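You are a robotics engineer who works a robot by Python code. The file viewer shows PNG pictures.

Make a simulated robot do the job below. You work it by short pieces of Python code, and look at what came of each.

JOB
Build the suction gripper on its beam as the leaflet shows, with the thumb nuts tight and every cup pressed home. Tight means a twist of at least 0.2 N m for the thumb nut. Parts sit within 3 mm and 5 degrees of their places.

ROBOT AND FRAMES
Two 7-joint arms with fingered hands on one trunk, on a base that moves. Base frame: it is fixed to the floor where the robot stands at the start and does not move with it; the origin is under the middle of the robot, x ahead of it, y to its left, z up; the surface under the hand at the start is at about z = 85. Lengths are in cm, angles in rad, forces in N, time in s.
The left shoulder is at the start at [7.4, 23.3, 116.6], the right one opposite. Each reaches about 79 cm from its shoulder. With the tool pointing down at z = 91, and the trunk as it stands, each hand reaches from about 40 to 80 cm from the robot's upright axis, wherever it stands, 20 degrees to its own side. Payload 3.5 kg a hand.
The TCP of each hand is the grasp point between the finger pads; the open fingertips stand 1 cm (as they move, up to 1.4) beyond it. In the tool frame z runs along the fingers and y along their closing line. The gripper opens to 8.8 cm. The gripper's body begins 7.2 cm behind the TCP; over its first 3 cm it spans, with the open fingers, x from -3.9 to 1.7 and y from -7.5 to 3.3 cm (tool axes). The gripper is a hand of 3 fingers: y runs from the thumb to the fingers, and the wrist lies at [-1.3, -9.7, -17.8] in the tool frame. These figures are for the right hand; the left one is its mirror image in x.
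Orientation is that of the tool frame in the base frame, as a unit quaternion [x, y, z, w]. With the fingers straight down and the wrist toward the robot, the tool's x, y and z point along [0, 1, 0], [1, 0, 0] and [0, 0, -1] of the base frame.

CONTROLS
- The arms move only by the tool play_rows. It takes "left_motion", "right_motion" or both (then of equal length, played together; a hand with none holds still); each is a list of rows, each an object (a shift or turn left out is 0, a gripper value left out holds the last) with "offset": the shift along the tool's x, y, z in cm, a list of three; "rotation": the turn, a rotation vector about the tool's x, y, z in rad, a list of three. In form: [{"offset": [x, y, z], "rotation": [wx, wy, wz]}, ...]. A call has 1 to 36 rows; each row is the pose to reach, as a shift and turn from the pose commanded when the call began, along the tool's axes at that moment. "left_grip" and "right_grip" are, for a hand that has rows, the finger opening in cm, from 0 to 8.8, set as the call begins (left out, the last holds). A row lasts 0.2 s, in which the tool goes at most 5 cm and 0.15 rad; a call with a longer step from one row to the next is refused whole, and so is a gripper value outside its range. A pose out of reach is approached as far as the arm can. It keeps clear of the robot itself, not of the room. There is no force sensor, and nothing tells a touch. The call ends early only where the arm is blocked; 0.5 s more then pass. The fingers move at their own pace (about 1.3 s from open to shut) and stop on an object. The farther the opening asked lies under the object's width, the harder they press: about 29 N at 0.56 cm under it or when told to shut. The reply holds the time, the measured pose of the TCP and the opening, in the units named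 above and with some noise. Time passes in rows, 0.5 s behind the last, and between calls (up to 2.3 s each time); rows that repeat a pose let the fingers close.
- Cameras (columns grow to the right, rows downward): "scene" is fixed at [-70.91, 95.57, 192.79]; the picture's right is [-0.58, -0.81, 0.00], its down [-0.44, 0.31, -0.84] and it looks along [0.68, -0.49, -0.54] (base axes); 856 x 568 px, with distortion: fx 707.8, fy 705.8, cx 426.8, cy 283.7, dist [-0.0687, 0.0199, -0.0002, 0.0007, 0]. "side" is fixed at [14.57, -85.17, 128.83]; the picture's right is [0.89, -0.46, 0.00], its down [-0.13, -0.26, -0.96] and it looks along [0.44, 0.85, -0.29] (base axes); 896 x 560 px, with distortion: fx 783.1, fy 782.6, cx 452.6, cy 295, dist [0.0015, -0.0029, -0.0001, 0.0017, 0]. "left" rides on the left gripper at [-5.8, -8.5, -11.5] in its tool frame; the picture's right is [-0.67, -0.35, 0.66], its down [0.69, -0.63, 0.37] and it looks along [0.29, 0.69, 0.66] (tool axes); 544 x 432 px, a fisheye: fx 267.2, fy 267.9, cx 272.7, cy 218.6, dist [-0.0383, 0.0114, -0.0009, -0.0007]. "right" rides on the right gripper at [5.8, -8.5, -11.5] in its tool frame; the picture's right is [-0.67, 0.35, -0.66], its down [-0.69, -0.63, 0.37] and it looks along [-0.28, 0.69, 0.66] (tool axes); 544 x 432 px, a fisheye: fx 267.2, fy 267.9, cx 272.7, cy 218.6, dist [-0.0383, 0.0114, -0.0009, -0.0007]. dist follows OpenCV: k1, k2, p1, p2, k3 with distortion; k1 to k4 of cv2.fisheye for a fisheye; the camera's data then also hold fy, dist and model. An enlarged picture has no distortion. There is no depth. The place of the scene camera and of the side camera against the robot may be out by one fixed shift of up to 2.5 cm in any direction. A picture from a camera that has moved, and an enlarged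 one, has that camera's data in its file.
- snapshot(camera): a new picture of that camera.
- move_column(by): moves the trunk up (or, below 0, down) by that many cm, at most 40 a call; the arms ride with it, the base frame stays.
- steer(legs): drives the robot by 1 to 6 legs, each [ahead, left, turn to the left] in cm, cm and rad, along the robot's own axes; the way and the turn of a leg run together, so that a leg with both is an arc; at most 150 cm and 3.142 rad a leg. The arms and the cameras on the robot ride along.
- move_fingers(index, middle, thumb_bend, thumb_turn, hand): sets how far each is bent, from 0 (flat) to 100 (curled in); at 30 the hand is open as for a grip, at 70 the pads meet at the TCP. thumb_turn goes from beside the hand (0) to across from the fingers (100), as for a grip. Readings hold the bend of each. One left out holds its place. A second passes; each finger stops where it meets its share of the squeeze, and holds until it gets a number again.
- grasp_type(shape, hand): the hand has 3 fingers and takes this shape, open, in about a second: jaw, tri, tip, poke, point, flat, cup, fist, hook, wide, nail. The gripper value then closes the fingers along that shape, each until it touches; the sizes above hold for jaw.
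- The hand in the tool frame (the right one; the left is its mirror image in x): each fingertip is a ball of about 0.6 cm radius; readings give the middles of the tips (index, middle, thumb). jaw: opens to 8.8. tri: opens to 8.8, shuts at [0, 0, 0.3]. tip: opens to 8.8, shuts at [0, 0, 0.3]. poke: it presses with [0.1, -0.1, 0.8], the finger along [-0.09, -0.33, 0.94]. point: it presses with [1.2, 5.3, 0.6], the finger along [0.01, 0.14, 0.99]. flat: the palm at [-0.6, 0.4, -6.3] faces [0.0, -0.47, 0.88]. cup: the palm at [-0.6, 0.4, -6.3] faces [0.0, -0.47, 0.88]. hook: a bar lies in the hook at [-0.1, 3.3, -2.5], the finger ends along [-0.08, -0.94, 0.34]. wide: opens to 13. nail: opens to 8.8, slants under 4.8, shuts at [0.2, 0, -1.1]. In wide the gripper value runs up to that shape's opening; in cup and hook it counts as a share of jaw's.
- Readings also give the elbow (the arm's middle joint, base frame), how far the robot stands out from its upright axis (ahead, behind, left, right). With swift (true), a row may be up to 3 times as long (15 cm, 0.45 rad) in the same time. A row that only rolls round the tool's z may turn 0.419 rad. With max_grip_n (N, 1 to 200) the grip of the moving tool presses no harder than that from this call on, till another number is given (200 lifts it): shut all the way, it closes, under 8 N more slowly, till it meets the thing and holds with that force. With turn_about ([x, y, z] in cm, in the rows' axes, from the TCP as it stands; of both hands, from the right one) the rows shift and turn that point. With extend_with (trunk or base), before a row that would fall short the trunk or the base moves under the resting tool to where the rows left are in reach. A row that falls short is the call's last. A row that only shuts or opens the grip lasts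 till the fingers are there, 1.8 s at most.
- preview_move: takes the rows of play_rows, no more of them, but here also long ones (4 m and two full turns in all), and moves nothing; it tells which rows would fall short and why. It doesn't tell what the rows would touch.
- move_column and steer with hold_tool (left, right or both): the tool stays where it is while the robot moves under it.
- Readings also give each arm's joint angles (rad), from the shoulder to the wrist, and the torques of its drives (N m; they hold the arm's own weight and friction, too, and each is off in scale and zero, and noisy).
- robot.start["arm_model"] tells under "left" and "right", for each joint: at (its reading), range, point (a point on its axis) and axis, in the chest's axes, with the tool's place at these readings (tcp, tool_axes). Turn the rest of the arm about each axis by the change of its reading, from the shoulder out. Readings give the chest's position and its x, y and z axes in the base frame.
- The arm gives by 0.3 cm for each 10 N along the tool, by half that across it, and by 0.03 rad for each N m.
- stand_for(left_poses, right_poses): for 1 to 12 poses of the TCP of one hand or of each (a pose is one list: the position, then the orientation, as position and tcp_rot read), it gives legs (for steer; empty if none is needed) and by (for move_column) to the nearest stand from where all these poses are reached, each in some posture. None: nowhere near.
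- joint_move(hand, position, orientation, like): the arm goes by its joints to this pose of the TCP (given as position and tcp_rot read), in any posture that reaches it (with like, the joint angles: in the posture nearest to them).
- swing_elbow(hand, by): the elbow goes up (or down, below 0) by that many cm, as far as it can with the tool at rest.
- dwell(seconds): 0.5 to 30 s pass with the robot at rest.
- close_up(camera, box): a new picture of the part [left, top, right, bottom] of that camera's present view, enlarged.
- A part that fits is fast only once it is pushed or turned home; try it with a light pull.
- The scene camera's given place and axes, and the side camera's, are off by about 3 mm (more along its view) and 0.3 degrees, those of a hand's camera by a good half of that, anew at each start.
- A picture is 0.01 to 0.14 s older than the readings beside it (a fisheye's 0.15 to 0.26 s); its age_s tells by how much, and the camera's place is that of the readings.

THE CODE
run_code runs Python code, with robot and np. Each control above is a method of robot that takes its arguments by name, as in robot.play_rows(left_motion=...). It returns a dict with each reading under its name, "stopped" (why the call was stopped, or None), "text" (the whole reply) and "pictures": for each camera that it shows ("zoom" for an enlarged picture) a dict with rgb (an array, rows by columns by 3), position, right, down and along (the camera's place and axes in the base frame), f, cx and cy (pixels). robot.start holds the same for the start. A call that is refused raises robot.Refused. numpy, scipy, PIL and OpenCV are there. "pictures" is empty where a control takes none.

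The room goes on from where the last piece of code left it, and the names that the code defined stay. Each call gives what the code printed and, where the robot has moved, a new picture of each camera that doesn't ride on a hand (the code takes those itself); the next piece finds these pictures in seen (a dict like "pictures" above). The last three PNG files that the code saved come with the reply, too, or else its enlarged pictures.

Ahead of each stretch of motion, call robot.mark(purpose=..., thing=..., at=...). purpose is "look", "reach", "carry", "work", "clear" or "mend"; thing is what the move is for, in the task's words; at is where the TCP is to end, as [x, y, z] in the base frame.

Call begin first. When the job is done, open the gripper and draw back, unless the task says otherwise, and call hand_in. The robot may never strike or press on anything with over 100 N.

Request:
begin()

```text
The code runs in /workdir/runs/start0.
clock: 0.0
left_position: [44.59, 21.0, 121.69]
left_tcp_rot: [0.707, 0.707, -0.001, 0.0]
left_opening: 8.77
left_shape: jaw
left_bend: [30.0, 30.0, 30.0, 97.0]
left_fingertips: [[-0.48, 4.93, 0.22], [0.86, 5.08, 0.25], [-0.04, -5.04, 0.06]]
left_joint angles: [1.887, 1.408, -0.956, 2.037, 2.267, -2.03, 1.763]
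left_joint torques: [9.45, 1.83, 5.12, -4.15, -0.19, 0.03, 0.13]
left_elbow: [23.51, 46.2, 128.12]
right_position: [45.13, -11.89, 127.23]
right_tcp_rot: [0.707, 0.707, -0.001, -0.001]
right_opening: 8.75
right_shape: jaw
right_bend: [30.0, 30.0, 30.0, 97.0]
right_fingertips: [[0.48, 4.88, 0.13], [-0.9, 5.01, 0.34], [0.0, -4.96, 0.03]]
right_joint angles: [2.297, 1.154, -1.283, 1.812, -2.108, 1.997, -2.618]
right_joint torques: [9.25, 1.01, 4.23, -4.11, -0.36, -0.29, 0.01]
right_elbow: [25.51, -38.43, 135.42]
trunk travel left (down, up): [-22.5, 23.0]
robot x, y, heading: [0.22, 0.0, 0.004]
stands out: [51.6, 23.0, 52.7, 44.6]
chest position: [1.61, 0.11, 114.73]
chest axes: [[0.9898, -0.0001, -0.1426], [0.0, 1.0, -0.0004], [0.1426, 0.0004, 0.9898]]
at 0 s; pictures: scene, side
```

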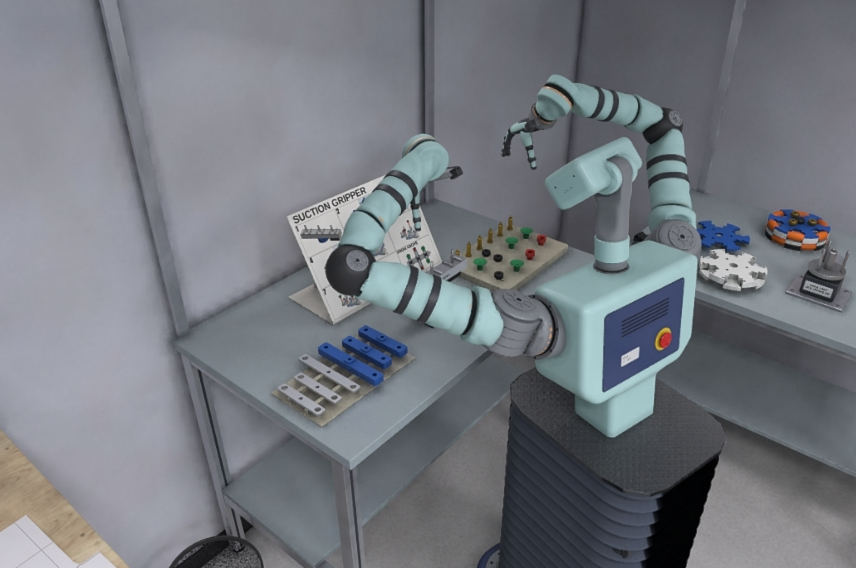

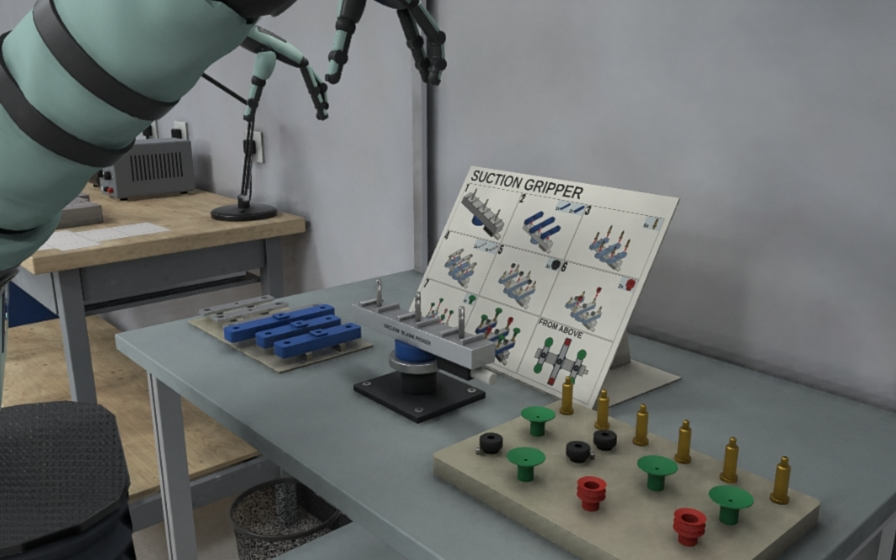

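```python
from PIL import Image
import json
print(robot.start.keys())
print(json.dumps(robot.start['arm_model'], default=lambda o: o.tolist() if hasattr(o,'tolist') else str(o)))
def save(p,name,scale=1):
    im=Image.fromarray(p['rgb'])
    if scale!=1: im=im.resize((int(im.width*scale),int(im.height*scale)),Image.LANCZOS)
    im.save(name)
r=robot.close_up(camera='side',box=[410,155,690,415]); save(r['pictures']['zoom'],'a.png'); print(r['text'])
print({k:v for k,v in r['pictures']['zoom'].items() if k!='rgb'}, r['pictures']['zoom']['rgb'].shape)
L=robot.snapshot(camera='left'); save(L['pictures']['left'],'b.png',2)
R=robot.snapshot(camera='right'); save(R['pictures']['right'],'c.png',2)
print({k:v for k,v in R['pictures']['right'].items() if k!='rgb'})
```

```text
dict_keys(['stopped', 'text', 'clock', 'left_position', 'left_tcp_rot', 'left_opening', 'left_shape', 'left_bend', 'left_fingertips', 'left_joint angles', 'left_joint torques', 'left_elbow', 'right_position', 'right_tcp_rot', 'right_opening', 'right_shape', 'right_bend', 'right_fingertips', 'right_joint angles', 'right_joint torques', 'right_elbow', 'trunk travel left (down, up)', 'robot x, y, heading', 'stands out', 'chest position', 'chest axes', 'pictures', 'arm_model'])
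{"left": {"at": [1.88722, 1.40883, -0.95627, 2.03697, 2.26666, -2.02912, 1.76366], "range": [[-1.15192, 2.96706], [-0.40143, 2.56563], [-2.56563, 2.56563], [0.03491, 2.51327], [-2.86234, 2.86234], [-2.86234, 2.86234], [-3.00197, 3.00197]], "point": [[3.65, 17.26, 0.09], [5.54, 23.22, 2.59], [9.35, 30.58, 6.19], [19.74, 46.07, 16.43], [23.96, 39.36, 21.83], [29.2, 22.22, 29.36], [33.11, 22.22, 25.49]], "axis": [[0.0009, -0.9552, -0.2959], [-0.3137, -0.2812, 0.9069], [-0.4223, -0.8141, -0.3985], [0.7466, -0.0631, -0.6623], [-0.2693, 0.8816, -0.3876], [-0.9534, 0.1651, -0.2524], [-0.7108, -0.0004, 0.7034]], "slides": [false, false, false, false, false, false, false], "tcp": [41.35, 20.96, 13.16], "tool_axes": [[-0.0008, 1.0, -0.0002], [0.9895, 0.0008, 0.1444], [0.1444, -0.0001, -0.9895]]}, "right": {"at": [2.29685, 1.15436, -1.28194, 1.81218, -2.10836, 1.99613, -2.61817], "range": [[-1.15192, 2.96706], [-0.40143, 2.56563], [-2.56563, 2.56563], [0.03491, 2.51327], [-2.86234, 2.86234], [-2.86234, 2.86234], [-3.00197, 3.00197]], "point": [[3.65, -17.35, 0.08], [5.14, -23.11, 3.25], [9.55, -28.45, 9.03], [20.88, -38.6, 23.92], [24.53, -31.25, 28.88], [28.86, -13.29, 34.91], [32.77, -13.28, 31.04]], "axis": [[-0.0008, -0.9555, 0.2951], [0.666, -0.2207, -0.7125], [0.4892, -0.5919, 0.6406], [-0.7988, -0.0093, 0.6015], [0.2229, 0.9241, 0.3104], [0.0501, 0.7505, -0.659], [0.7103, 0.001, -0.7039]], "slides": [false, false, false, false, false, false, false], "tcp": [41.01, -12.0, 18.71], "tool_axes": [[-0.0007, 1.0, 0.0007], [0.9896, 0.0006, 0.1437], [0.1437, 0.0008, -0.9896]]}}
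2.16 times; it has an f, cx and cy of its own
{'position': array([ 14.57, -85.17, 128.83]), 'right': array([ 0.8891, -0.4576,  0.    ]), 'down': array([-0.1316, -0.2558, -0.9577]), 'along': array([ 0.4383,  0.8516, -0.2876]), 'f': 1694.9, 'cx': 237.6, 'cy': 303.2, 'age_s': 0.053} (563, 896, 3)
{'position': array([ 36.75,  -6.13, 138.64]), 'right': array([ 0.3519, -0.6692,  0.6545]), 'down': array([-0.6291, -0.6868, -0.3639]), 'along': array([ 0.6931, -0.2837, -0.6627]), 'f': 267.2, 'cx': 272.7, 'cy': 218.6, 'fy': 267.9, 'dist': array([-0.0383,  0.0114, -0.0009, -0.0007]), 'model': 'fisheye', 'age_s': 0.181}
at 0 s; pictures: a.png, b.png, c.png
```

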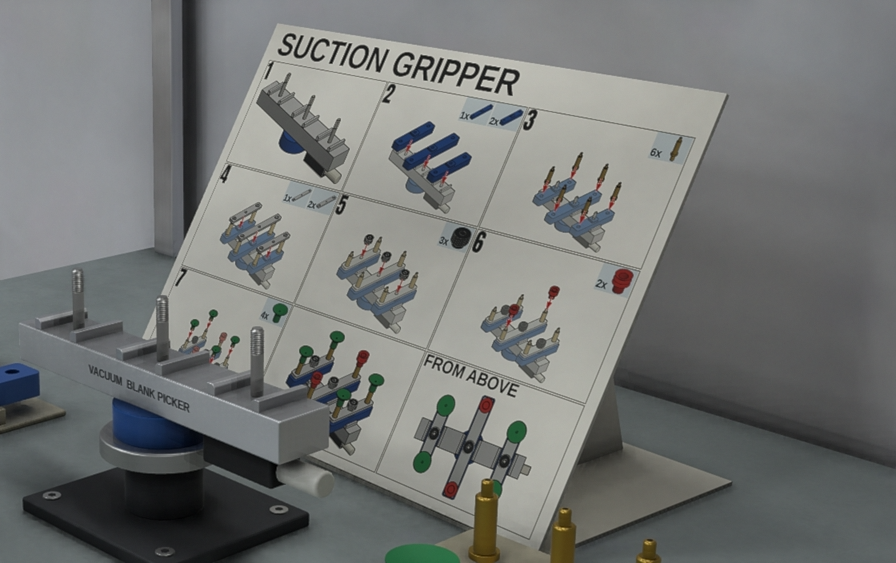

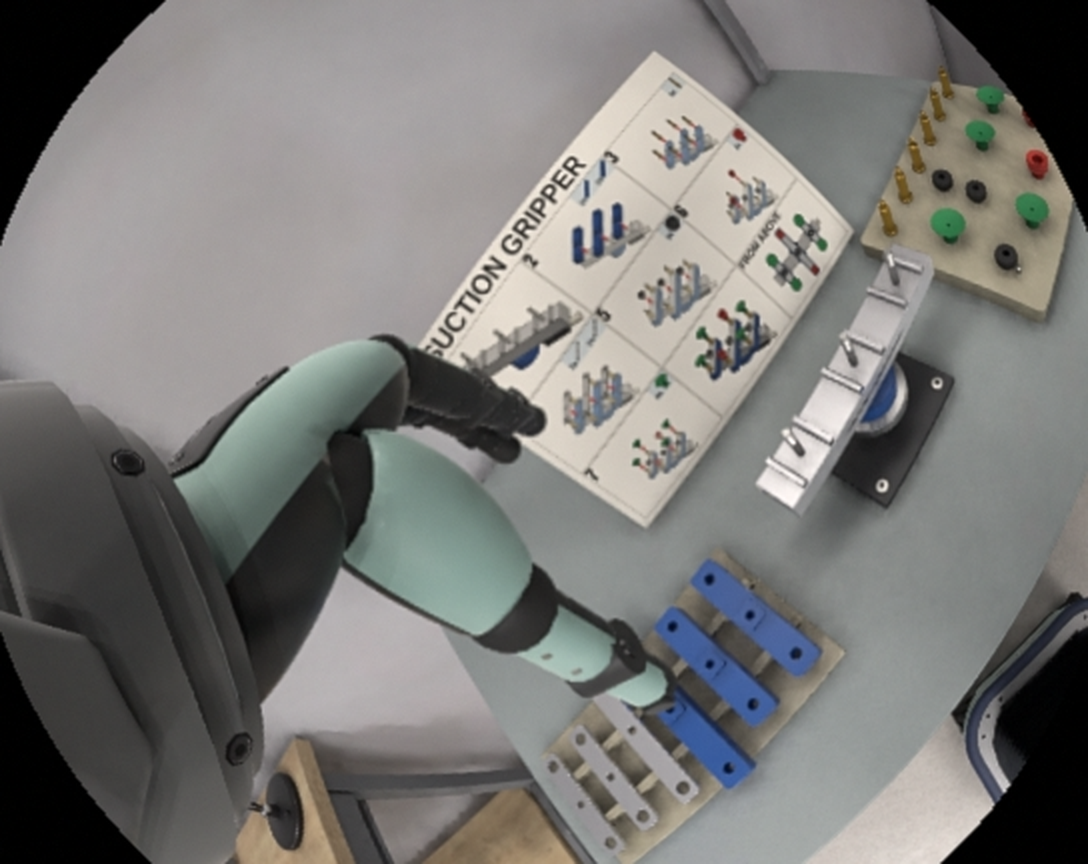

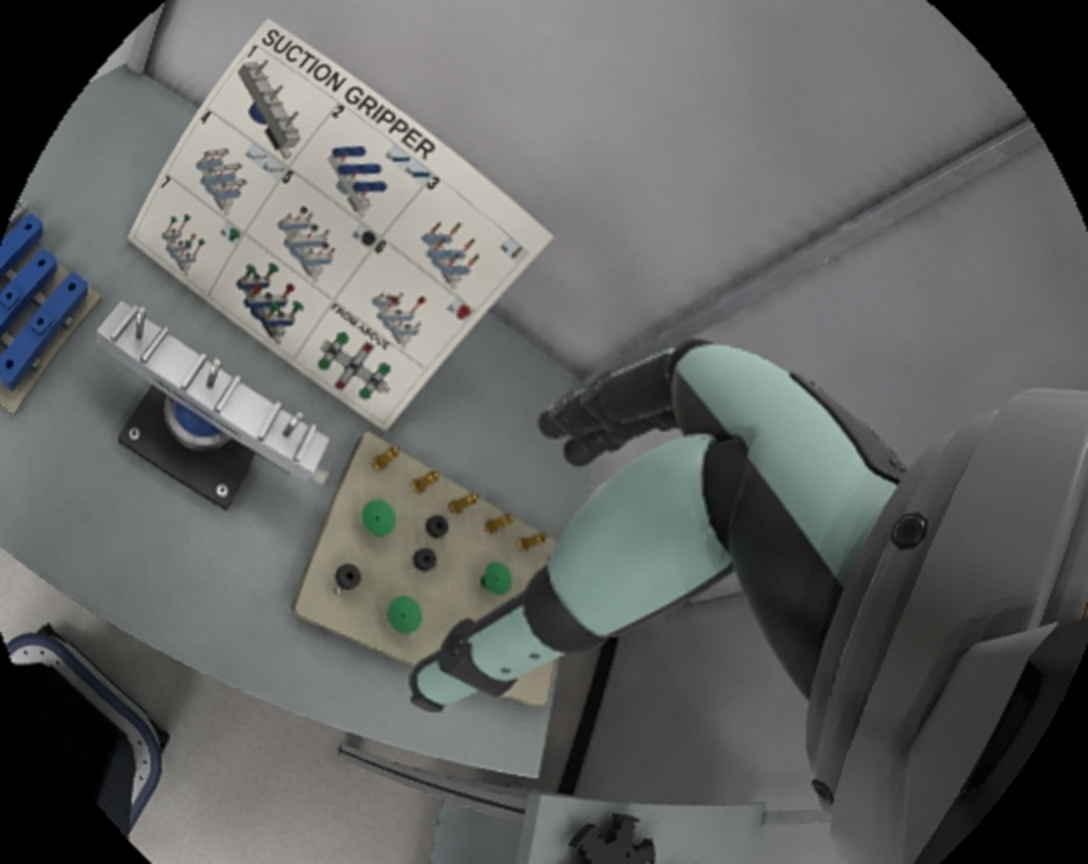

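```python
def zoom(cam,box,name=None):
    r=robot.close_up(camera=cam,box=box); p=r['pictures']['zoom']
    if name: save(p,name)
    return p
zoom('side',[450,175,600,270],'a.png')
zoom('side',[540,195,690,290],'b.png')
zoom('side',[425,225,575,320],'c.png')
```

```text
at 0 s; pictures: a.png, b.png, c.png
```

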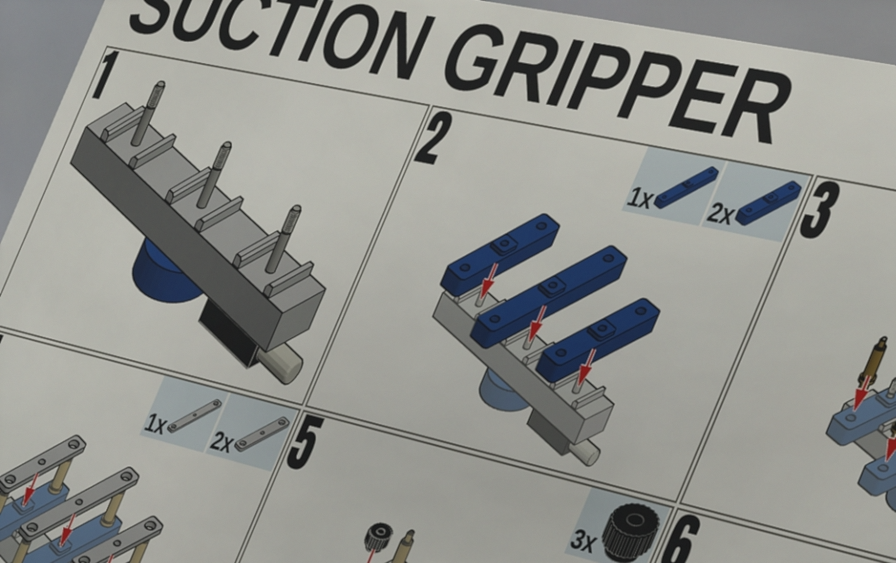

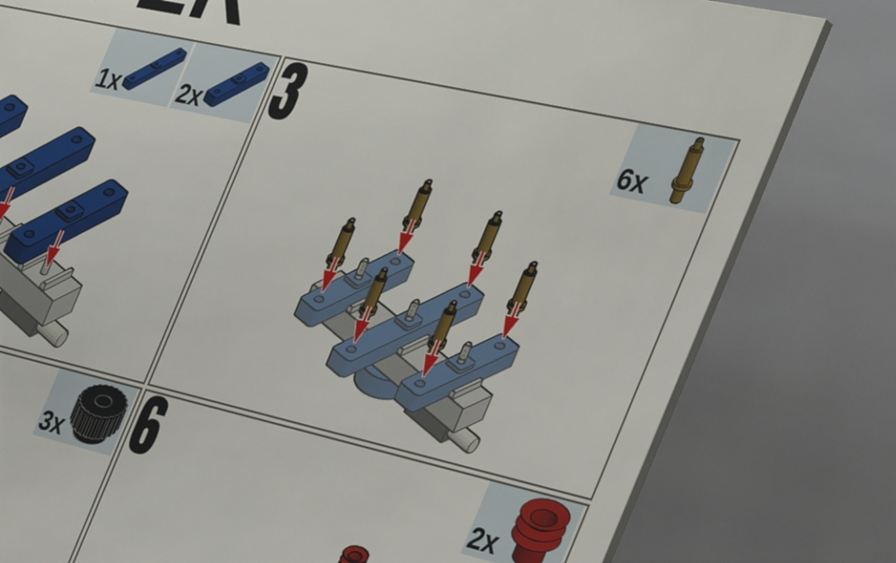

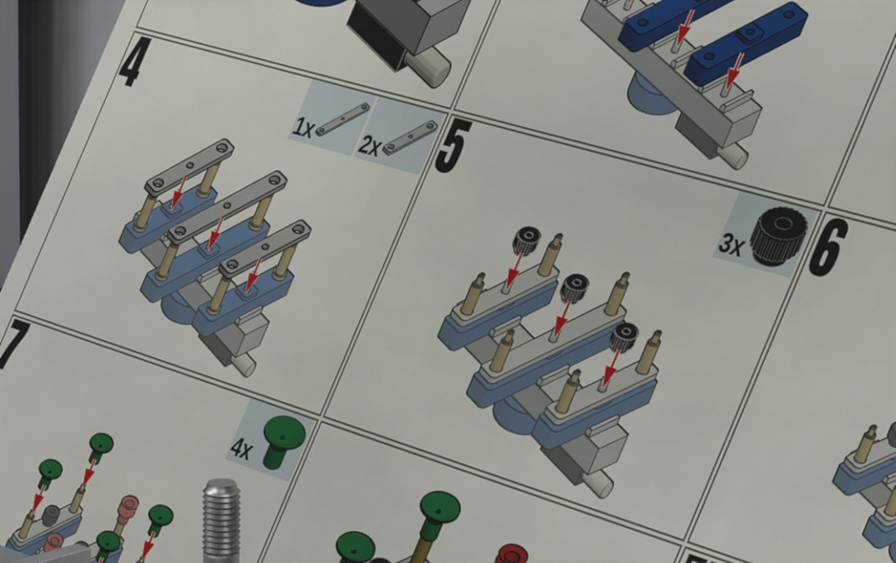

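```python
zoom('side',[520,255,670,350],'a.png')
zoom('side',[480,305,630,400],'b.png')
zoom('side',[400,275,550,370],'c.png')
```

```text
at 0 s; pictures: a.png, b.png, c.png
```

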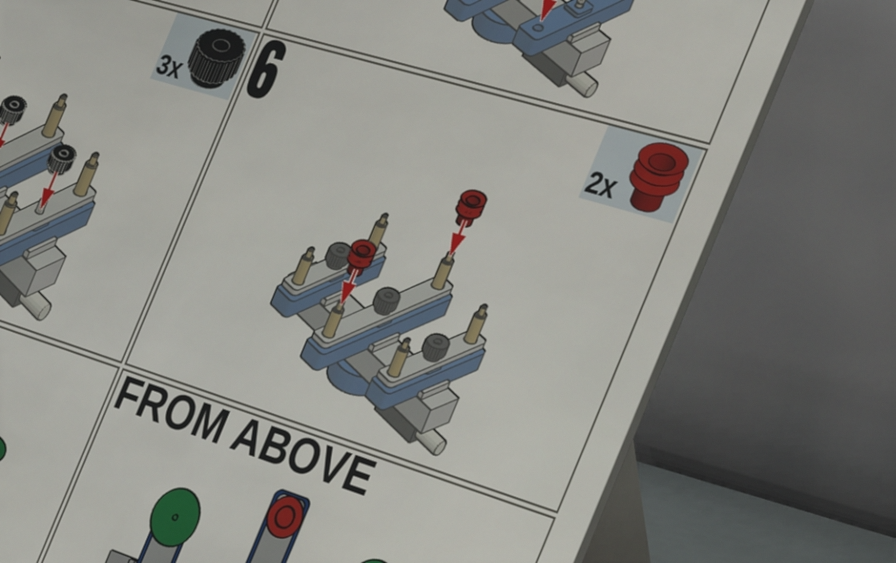

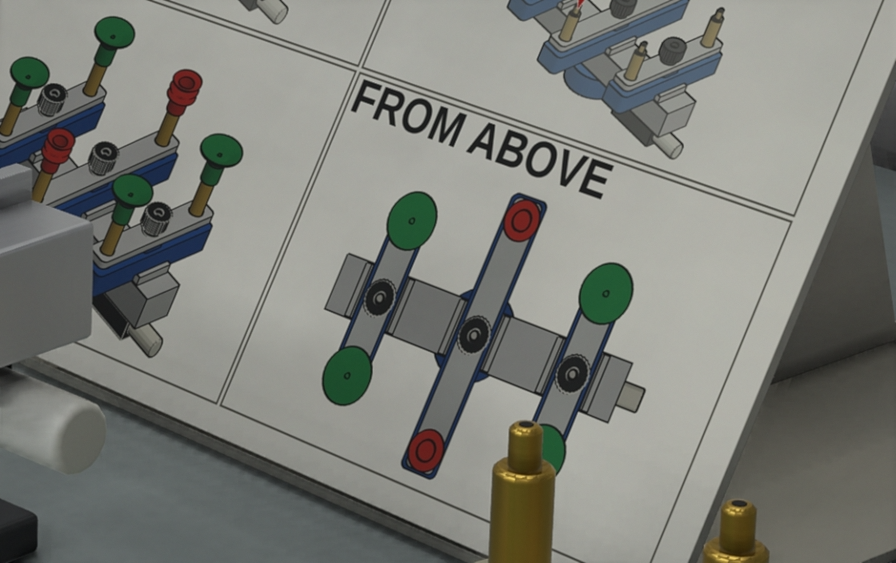

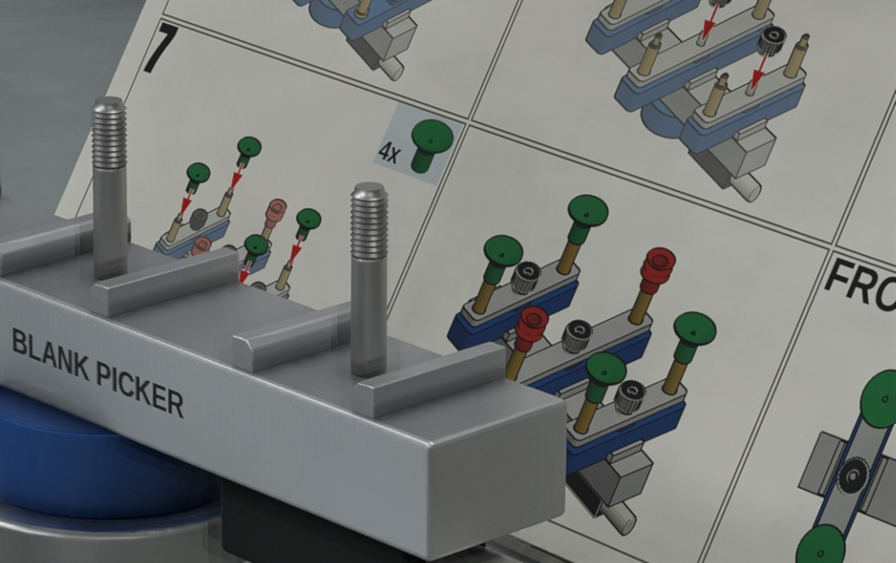

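```python
Z={}
Z['s_bars']=zoom('side',[180,275,380,400],'a.png')
Z['s_tray1']=zoom('side',[430,365,650,505],'b.png')
Z['s_tray2']=zoom('side',[610,400,830,560],'c.png')
```

```text
at 0 s; pictures: a.png, b.png, c.png
```

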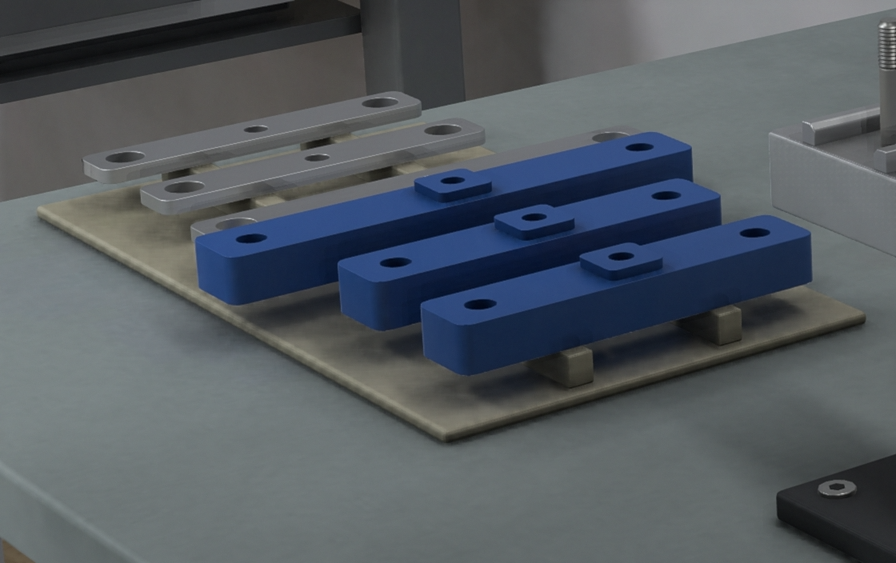

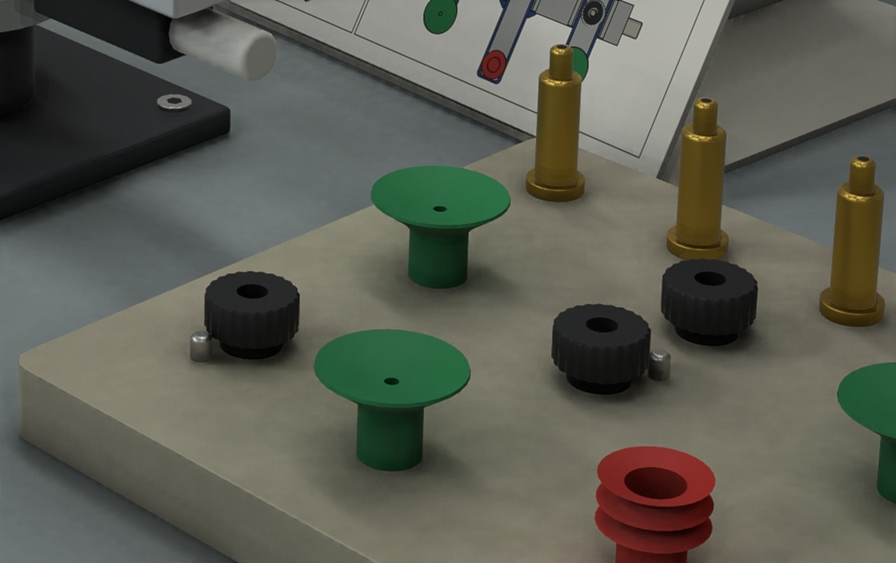

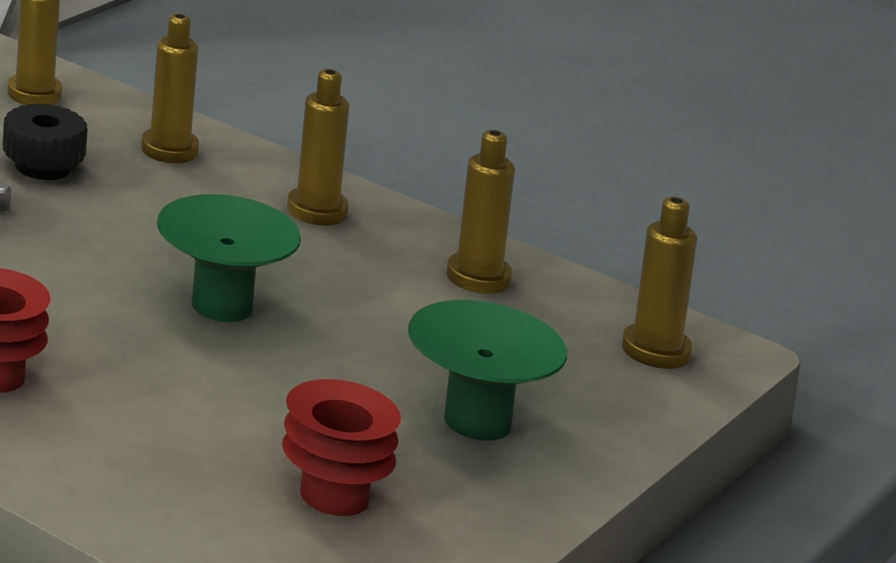

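```python
Z['c_bars']=zoom('scene',[265,315,425,425],'a.png')
Z['c_tray']=zoom('scene',[425,205,575,305],'b.png')
Z['s_beam']=zoom('side',[340,270,510,425],'c.png')
```

```text
at 0 s; pictures: a.png, b.png, c.png
```

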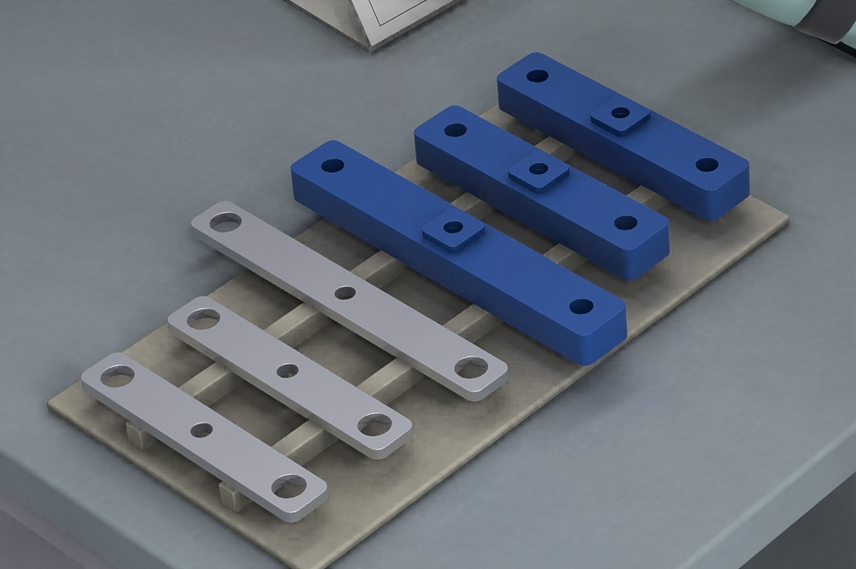

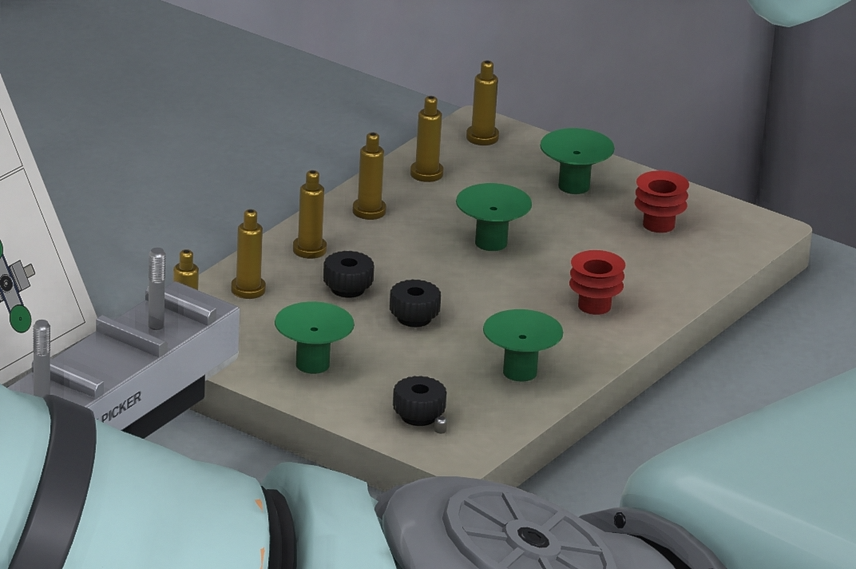

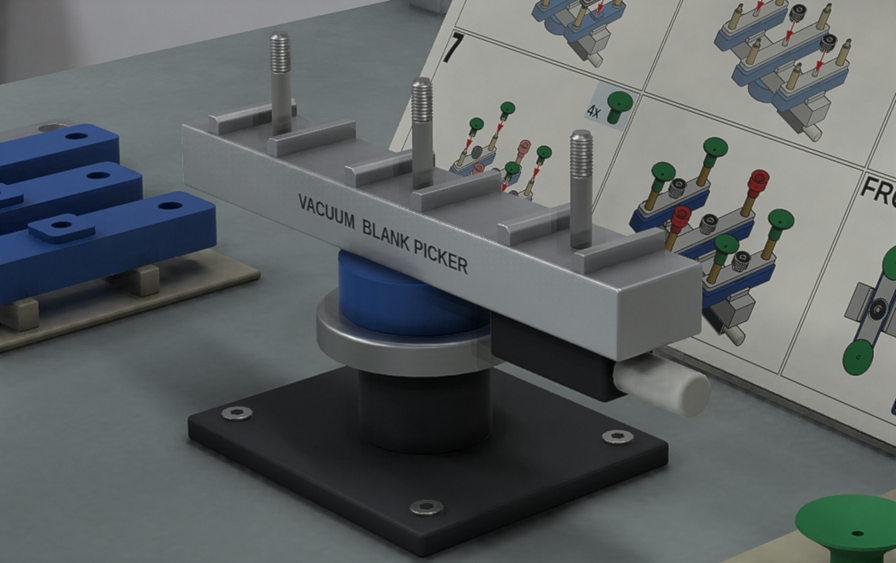

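```python
Z['l_bars']=zoom('left',[265,265,430,432],'a.png')
Z['l_beam']=zoom('left',[365,115,490,265],'b.png')
Z['r_beam']=zoom('right',[40,135,175,260],'c.png')
for k in ['l_bars','l_beam','r_beam']:
    print({a:b for a,b in Z[k].items() if a!='rgb'},Z[k]['rgb'].shape)
```

```text
{'position': array([ 36.24,  15.29, 133.24]), 'right': array([-0.3491, -0.6709, -0.6543]), 'down': array([-0.63  ,  0.6849, -0.3662]), 'along': array([ 0.6937,  0.2844, -0.6617]), 'f': 479.1, 'cx': 48.9, 'cy': -84.2, 'age_s': 0.163} (544, 544, 3)
{'position': array([ 36.24,  15.29, 133.24]), 'right': array([-0.3491, -0.6709, -0.6543]), 'down': array([-0.63  ,  0.6849, -0.3662]), 'along': array([ 0.6937,  0.2844, -0.6617]), 'f': 653.2, 'cx': -237.5, 'cy': 380.0, 'age_s': 0.163} (544, 544, 3)
{'position': array([ 36.75,  -6.13, 138.64]), 'right': array([ 0.3519, -0.6692,  0.6545]), 'down': array([-0.6291, -0.6868, -0.3639]), 'along': array([ 0.6931, -0.2837, -0.6627]), 'f': 584.0, 'cx': 769.2, 'cy': 344.4, 'age_s': 0.181} (544, 544, 3)
at 0 s; pictures: a.png, b.png, c.png
```

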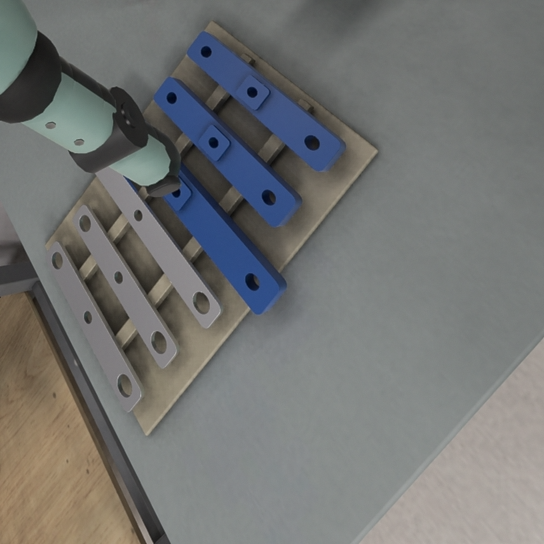

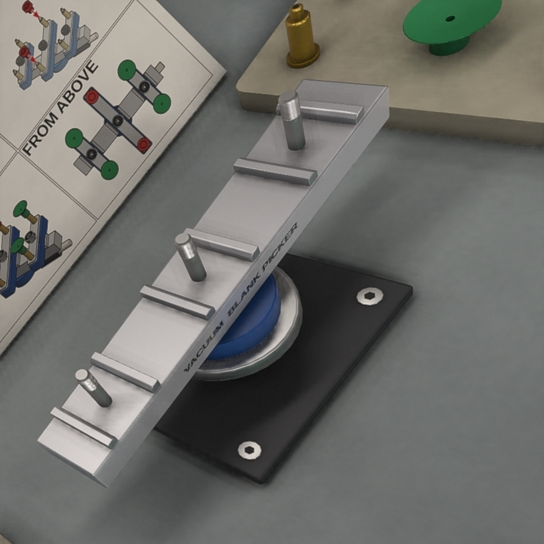

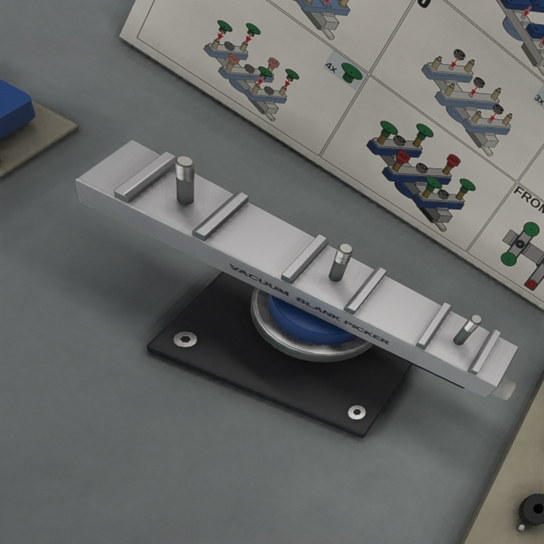

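```python
Z['r_tray']=zoom('right',[140,210,285,345],'a.png')
Z['l_tray']=zoom('left',[425,25,544,165],'b.png')
Z['r_bars']=zoom('right',[0,100,70,210],'c.png')
```

```text
at 0 s; pictures: a.png, b.png, c.png
```

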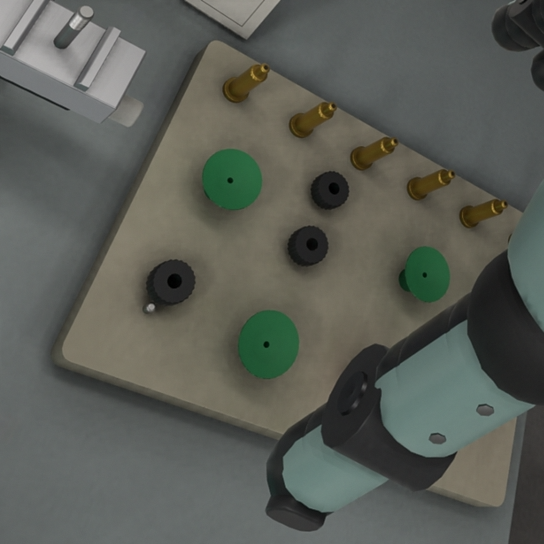

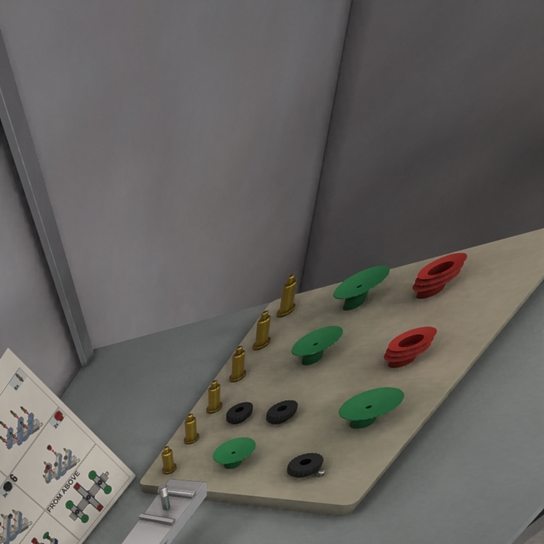

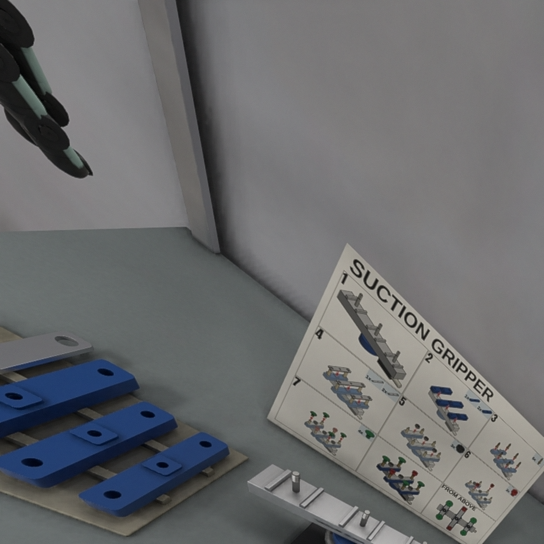

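```python
from scipy.optimize import least_squares
from scipy.spatial.transform import Rotation as Rot
import cv2
np.set_printoptions(precision=3,suppress=True,linewidth=160)
for k in Z: Z[k]['cam']={'s':'side','c':'scene','l':'left','r':'right'}[k[0]]
obs={
's_bars':dict(B1n=(480,304),B1c=(621,256),B1f=(754,233),B2n=(395,262),B2c=(534,217),B2f=(665,195),B3n=(251,238),B3c=(453,180),B3f=(639,147),K3f=(611,136),K2n=(184,187),K2c=(317,157),K2f=(442,130),K1n=(124,157),K1c=(256,129),K1f=(379,102)),
'c_bars':dict(B1f=(537,76),B1c=(621,113),B1n=(707,165),B2f=(455,130),B2c=(538,169),B2n=(625,223),B3f=(332,165),B3c=(453,227),B3n=(581,307),K3f=(225,222),K3c=(345,293),K3n=(471,367),K2f=(203,319),K2c=(287,371),K2n=(374,424),K1f=(116,376),K1c=(201,430),K1n=(289,486)),
'l_bars':dict(B1f=(206,51),B1c=(252,92),B1n=(312,143),B2f=(171,98),B2c=(213,143),B2n=(268,197),B3n=(252,281),K3c=(138,215),K3n=(201,303),K2f=(85,223),K2c=(118,277),K2n=(159,342),K1f=(57,260),K1c=(88,317),K1n=(125,385)),
'r_bars':dict(B1n=(113,494),B1c=(162,465),B1f=(207,444),B2n=(33,463),B2c=(94,433),B2f=(148,414),B3c=(14,396),B3f=(106,372),K3f=(66,341)),
's_beam':dict(SL=(280,36),SM=(422,81),SR=(580,134),Wnl=(237,413),Wnr=(426,507),Wfr=(617,436)),
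'l_beam':dict(SR=(289,96),SM=(183,238),SL=(81,375),Wnr=(370,296),Wnl=(249,450),G1=(450,18)),
'r_beam':dict(SL=(184,161),SM=(345,248),SR=(476,319),Wnl=(185,340),Wnr=(357,412)),
's_tray1':dict(P1=(562,47),P2=(706,100),P3=(862,159),G1=(440,209),G2=(391,381),N1=(252,291),N2=(601,325),N3=(710,278),R1=(655,482),Wfr=(174,101)),
's_tray2':dict(P3=(179,16),P4=(330,71),P5=(494,133),P6=(675,200),G3=(227,241),G4=(485,353),R2=(342,415),N3=(46,121)),
'c_tray':dict(SR=(156,251),SM=(41,323),P1=(186,252),P2=(251,211),P3=(313,172),P4=(373,134),P5=(431,98),P6=(487,62),G1=(314,329),G2=(522,337),G3=(493,208),G4=(577,152),N1=(420,389),N2=(415,292),N3=(349,262),R1=(598,267),R2=(662,187)),
'r_tray':dict(P1=(265,68),P2=(332,106),P3=(393,142),P4=(451,175),P5=(504,204),G1=(230,180),G2=(266,344),G3=(424,274),N1=(174,281),N2=(312,244),N3=(333,188),SR=(86,12)),
'l_tray':dict(G1=(234,453),G2=(368,407),G3=(316,343),G4=(360,286),N1=(306,463),N2=(283,411),N3=(240,411),R1=(412,339),R2=(441,268)),
}
CAMS=['side','scene','left','right']
CAL={c:np.zeros(6) for c in CAMS}   # shift, rotvec in camera axes
def camRT(p,cal=None):
    R=np.array([p['right'],p['down'],p['along']]).T
    u,_,vt=np.linalg.svd(R); R=u@vt
    c=(cal or CAL)[p['cam']]
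    return R@Rot.from_rotvec(c[3:]).as_matrix(), np.array(p['position'])+R@c[:3]
def proj(p,X,cal=None):
    R,t=camRT(p,cal); q=(np.asarray(X,float)-t)@R
    return np.stack([p['cx']+p['f']*q[...,0]/q[...,2],p['cy']+p['f']*q[...,1]/q[...,2]],-1)
def ray(p,uv,cal=None):
    R,t=camRT(p,cal); d=R@np.array([(uv[0]-p['cx'])/p['f'],(uv[1]-p['cy'])/p['f'],1]); return t,d/np.linalg.norm(d)
def tri(lst,cal=None):
    A=np.zeros((3,3));b=np.zeros(3)
    for p,uv in lst:
        t,d=ray(p,uv,cal); M=np.eye(3)-np.outer(d,d); A+=M;b+=M@t
    return np.linalg.solve(A,b)
def onz(p,uv,z):
    t,d=ray(p,uv); return t+d*(z-t[2])/d[2]
names=sorted({n for o in obs.values() for n in o})
names=[n for n in names if len({Z[k]['cam'] for k in obs if n in obs[k]})>1]
X0=np.array([tri([(Z[k],obs[k][n]) for k in obs if n in obs[k]]) for n in names])
def res(x):
    cal={c:x[6*i:6*i+6] for i,c in enumerate(CAMS)}; X=x[24:].reshape(-1,3); r=[]
    for k in obs:
        ns=[n for n in obs[k] if n in names]
        r+=list((proj(Z[k],X[[names.index(n) for n in ns]],cal)-np.array([obs[k][n] for n in ns])).ravel()/0.7)
    for c in CAMS:
        s=(1.5,0.005) if c in('side','scene') else (0.15,0.003)
        r+=list(cal[c][:3]/s[0])+list(cal[c][3:]/s[1])
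    return np.array(r)
s=least_squares(res,np.r_[np.zeros(24),X0.ravel()],loss='soft_l1')
print(np.sqrt(np.mean(s.fun**2)))
for i,c in enumerate(CAMS):
    CAL[c]=s.x[6*i:6*i+6]; 
    p=[z for z in Z.values() if z['cam']==c][0]
    print(c,CAL[c],'world shift',camRT(p)[1]-p['position'])
PT={n:s.x[24:].reshape(-1,3)[i] for i,n in enumerate(names)}
for n in names: print(n,PT[n])
```

```text
0.5947399503298019
side [ 0.527  0.305  1.419  0.003  0.    -0.001] world shift [ 1.05   0.889 -0.7  ]
scene [-1.36   0.005  0.675 -0.    -0.004  0.002] world shift [ 1.251  0.778 -0.368]
left [ 0.068  0.049  0.191 -0.003  0.002 -0.001] world shift [ 0.078  0.042 -0.189]
right [ 0.135  0.002 -0.203 -0.     0.001  0.001] world shift [-0.095 -0.034  0.222]
B1c [49.15  25.675 88.641]
B1f [54.482 27.091 88.219]
B1n [43.837 24.286 88.232]
B2c [47.728 31.135 88.639]
B2f [53.027 32.524 88.254]
B2n [42.412 29.718 88.237]
B3c [46.303 36.514 88.663]
B3f [54.032 38.562 88.255]
B3n [38.55  34.497 88.251]
G1 [ 62.127 -15.422  88.964]
G2 [ 55.433 -23.377  88.96 ]
G3 [ 66.206 -30.904  88.965]
G4 [ 68.229 -38.66   88.957]
K1c [42.353 51.412 87.073]
K1f [47.652 52.854 87.09 ]
K1n [36.999 49.992 87.087]
K2c [43.627 46.592 87.076]
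K2f [48.925 47.984 87.057]
K2n [38.303 45.176 87.078]
K3c [46.819 41.945 87.061]
K3f [54.575 44.003 87.089]
K3n [39.06  39.912 87.119]
N1 [ 55.24  -16.584  88.476]
N2 [ 62.629 -22.532  88.444]
N3 [ 66.935 -21.68   88.463]
P1 [ 68.511 -12.186  91.553]
P2 [ 69.869 -17.417  91.575]
P3 [ 71.222 -22.637  91.556]
P4 [ 72.618 -27.873  91.573]
P5 [ 73.997 -33.079  91.536]
P6 [ 75.38  -38.289  91.539]
R1 [ 58.087 -30.905  89.24 ]
R2 [ 62.441 -39.445  89.198]
SL [54.487 13.692 99.156]
SM [56.633  5.384 99.25 ]
SR [58.774 -2.835 99.236]
Wnl [50.731  9.662 85.822]
Wnr [53.585 -1.192 85.825]
at 0 s; pictures: none, as the robot has not moved
```

```python
base_pics={c:dict(robot.start['pictures'][c],cam=c) for c in ('side','scene')}
def distort(cam,p,X):
    R,t=camRT(p); q=(np.asarray(X,float)-t)@R
    x,y=q[0]/q[2],q[1]/q[2]
    if cam in('left','right'):
        r=np.hypot(q[0],q[1]); th=np.arctan2(r,q[2]); k=p['dist']
        td=th*(1+k[0]*th**2+k[1]*th**4+k[2]*th**6+k[3]*th**8)
        return np.array([p['cx']+p['f']*td*q[0]/r,p['cy']+p['fy']*td*q[1]/r])
    k=p['dist']; r2=x*x+y*y; s=1+k[0]*r2+k[1]*r2*r2
    return np.array([p['cx']+p['f']*(x*s+2*k[2]*x*y+k[3]*(r2+2*x*x)),p['cy']+p['fy']*(y*s+k[2]*(r2+2*y*y)+2*k[3]*x*y)])
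SIZE={'side':(896,560),'scene':(856,568),'left':(544,432),'right':(544,432)}
def look(cam,X,mag=6,name=None,scale=1):
    if cam in base_pics: p=base_pics[cam]
    else: p=dict(robot.snapshot(camera=cam)['pictures'][cam],cam=cam)
    u,v=distort(cam,p,X); W,H=SIZE[cam]
    w,h=(W/mag/2,H/mag/2) if cam in base_pics else (W/mag/2,W/mag/2)
    u=np.clip(u,w,W-w); v=np.clip(v,h,H-h)
    z=robot.close_up(camera=cam,box=[float(u-w),float(v-h),float(u+w),float(v+h)])['pictures']['zoom']; z=dict(z,cam=cam)
    if name: save(z,name,scale)
    return z
Z['s_n']=look('side',(PT['N1']+PT['N2'])/2,6,'a.png',1.5)
Z['s_p']=look('side',PT['P5']-[0,0,2],6,'b.png',1.5)
Z['s_sr']=look('side',PT['SR']-[0,0,2],6,'c.png',1.5)
for k in ('s_n','s_p','s_sr'): print(Z[k]['f'],Z[k]['cx'],Z[k]['cy'],Z[k]['rgb'].shape)
```

```text
4699.4 -40.5 -598.6 (563, 896, 3)
4712.7 -1223.5 -684.2 (563, 896, 3)
4699.4 395.1 118.5 (563, 896, 3)
at 0 s; pictures: a.png, b.png, c.png
```

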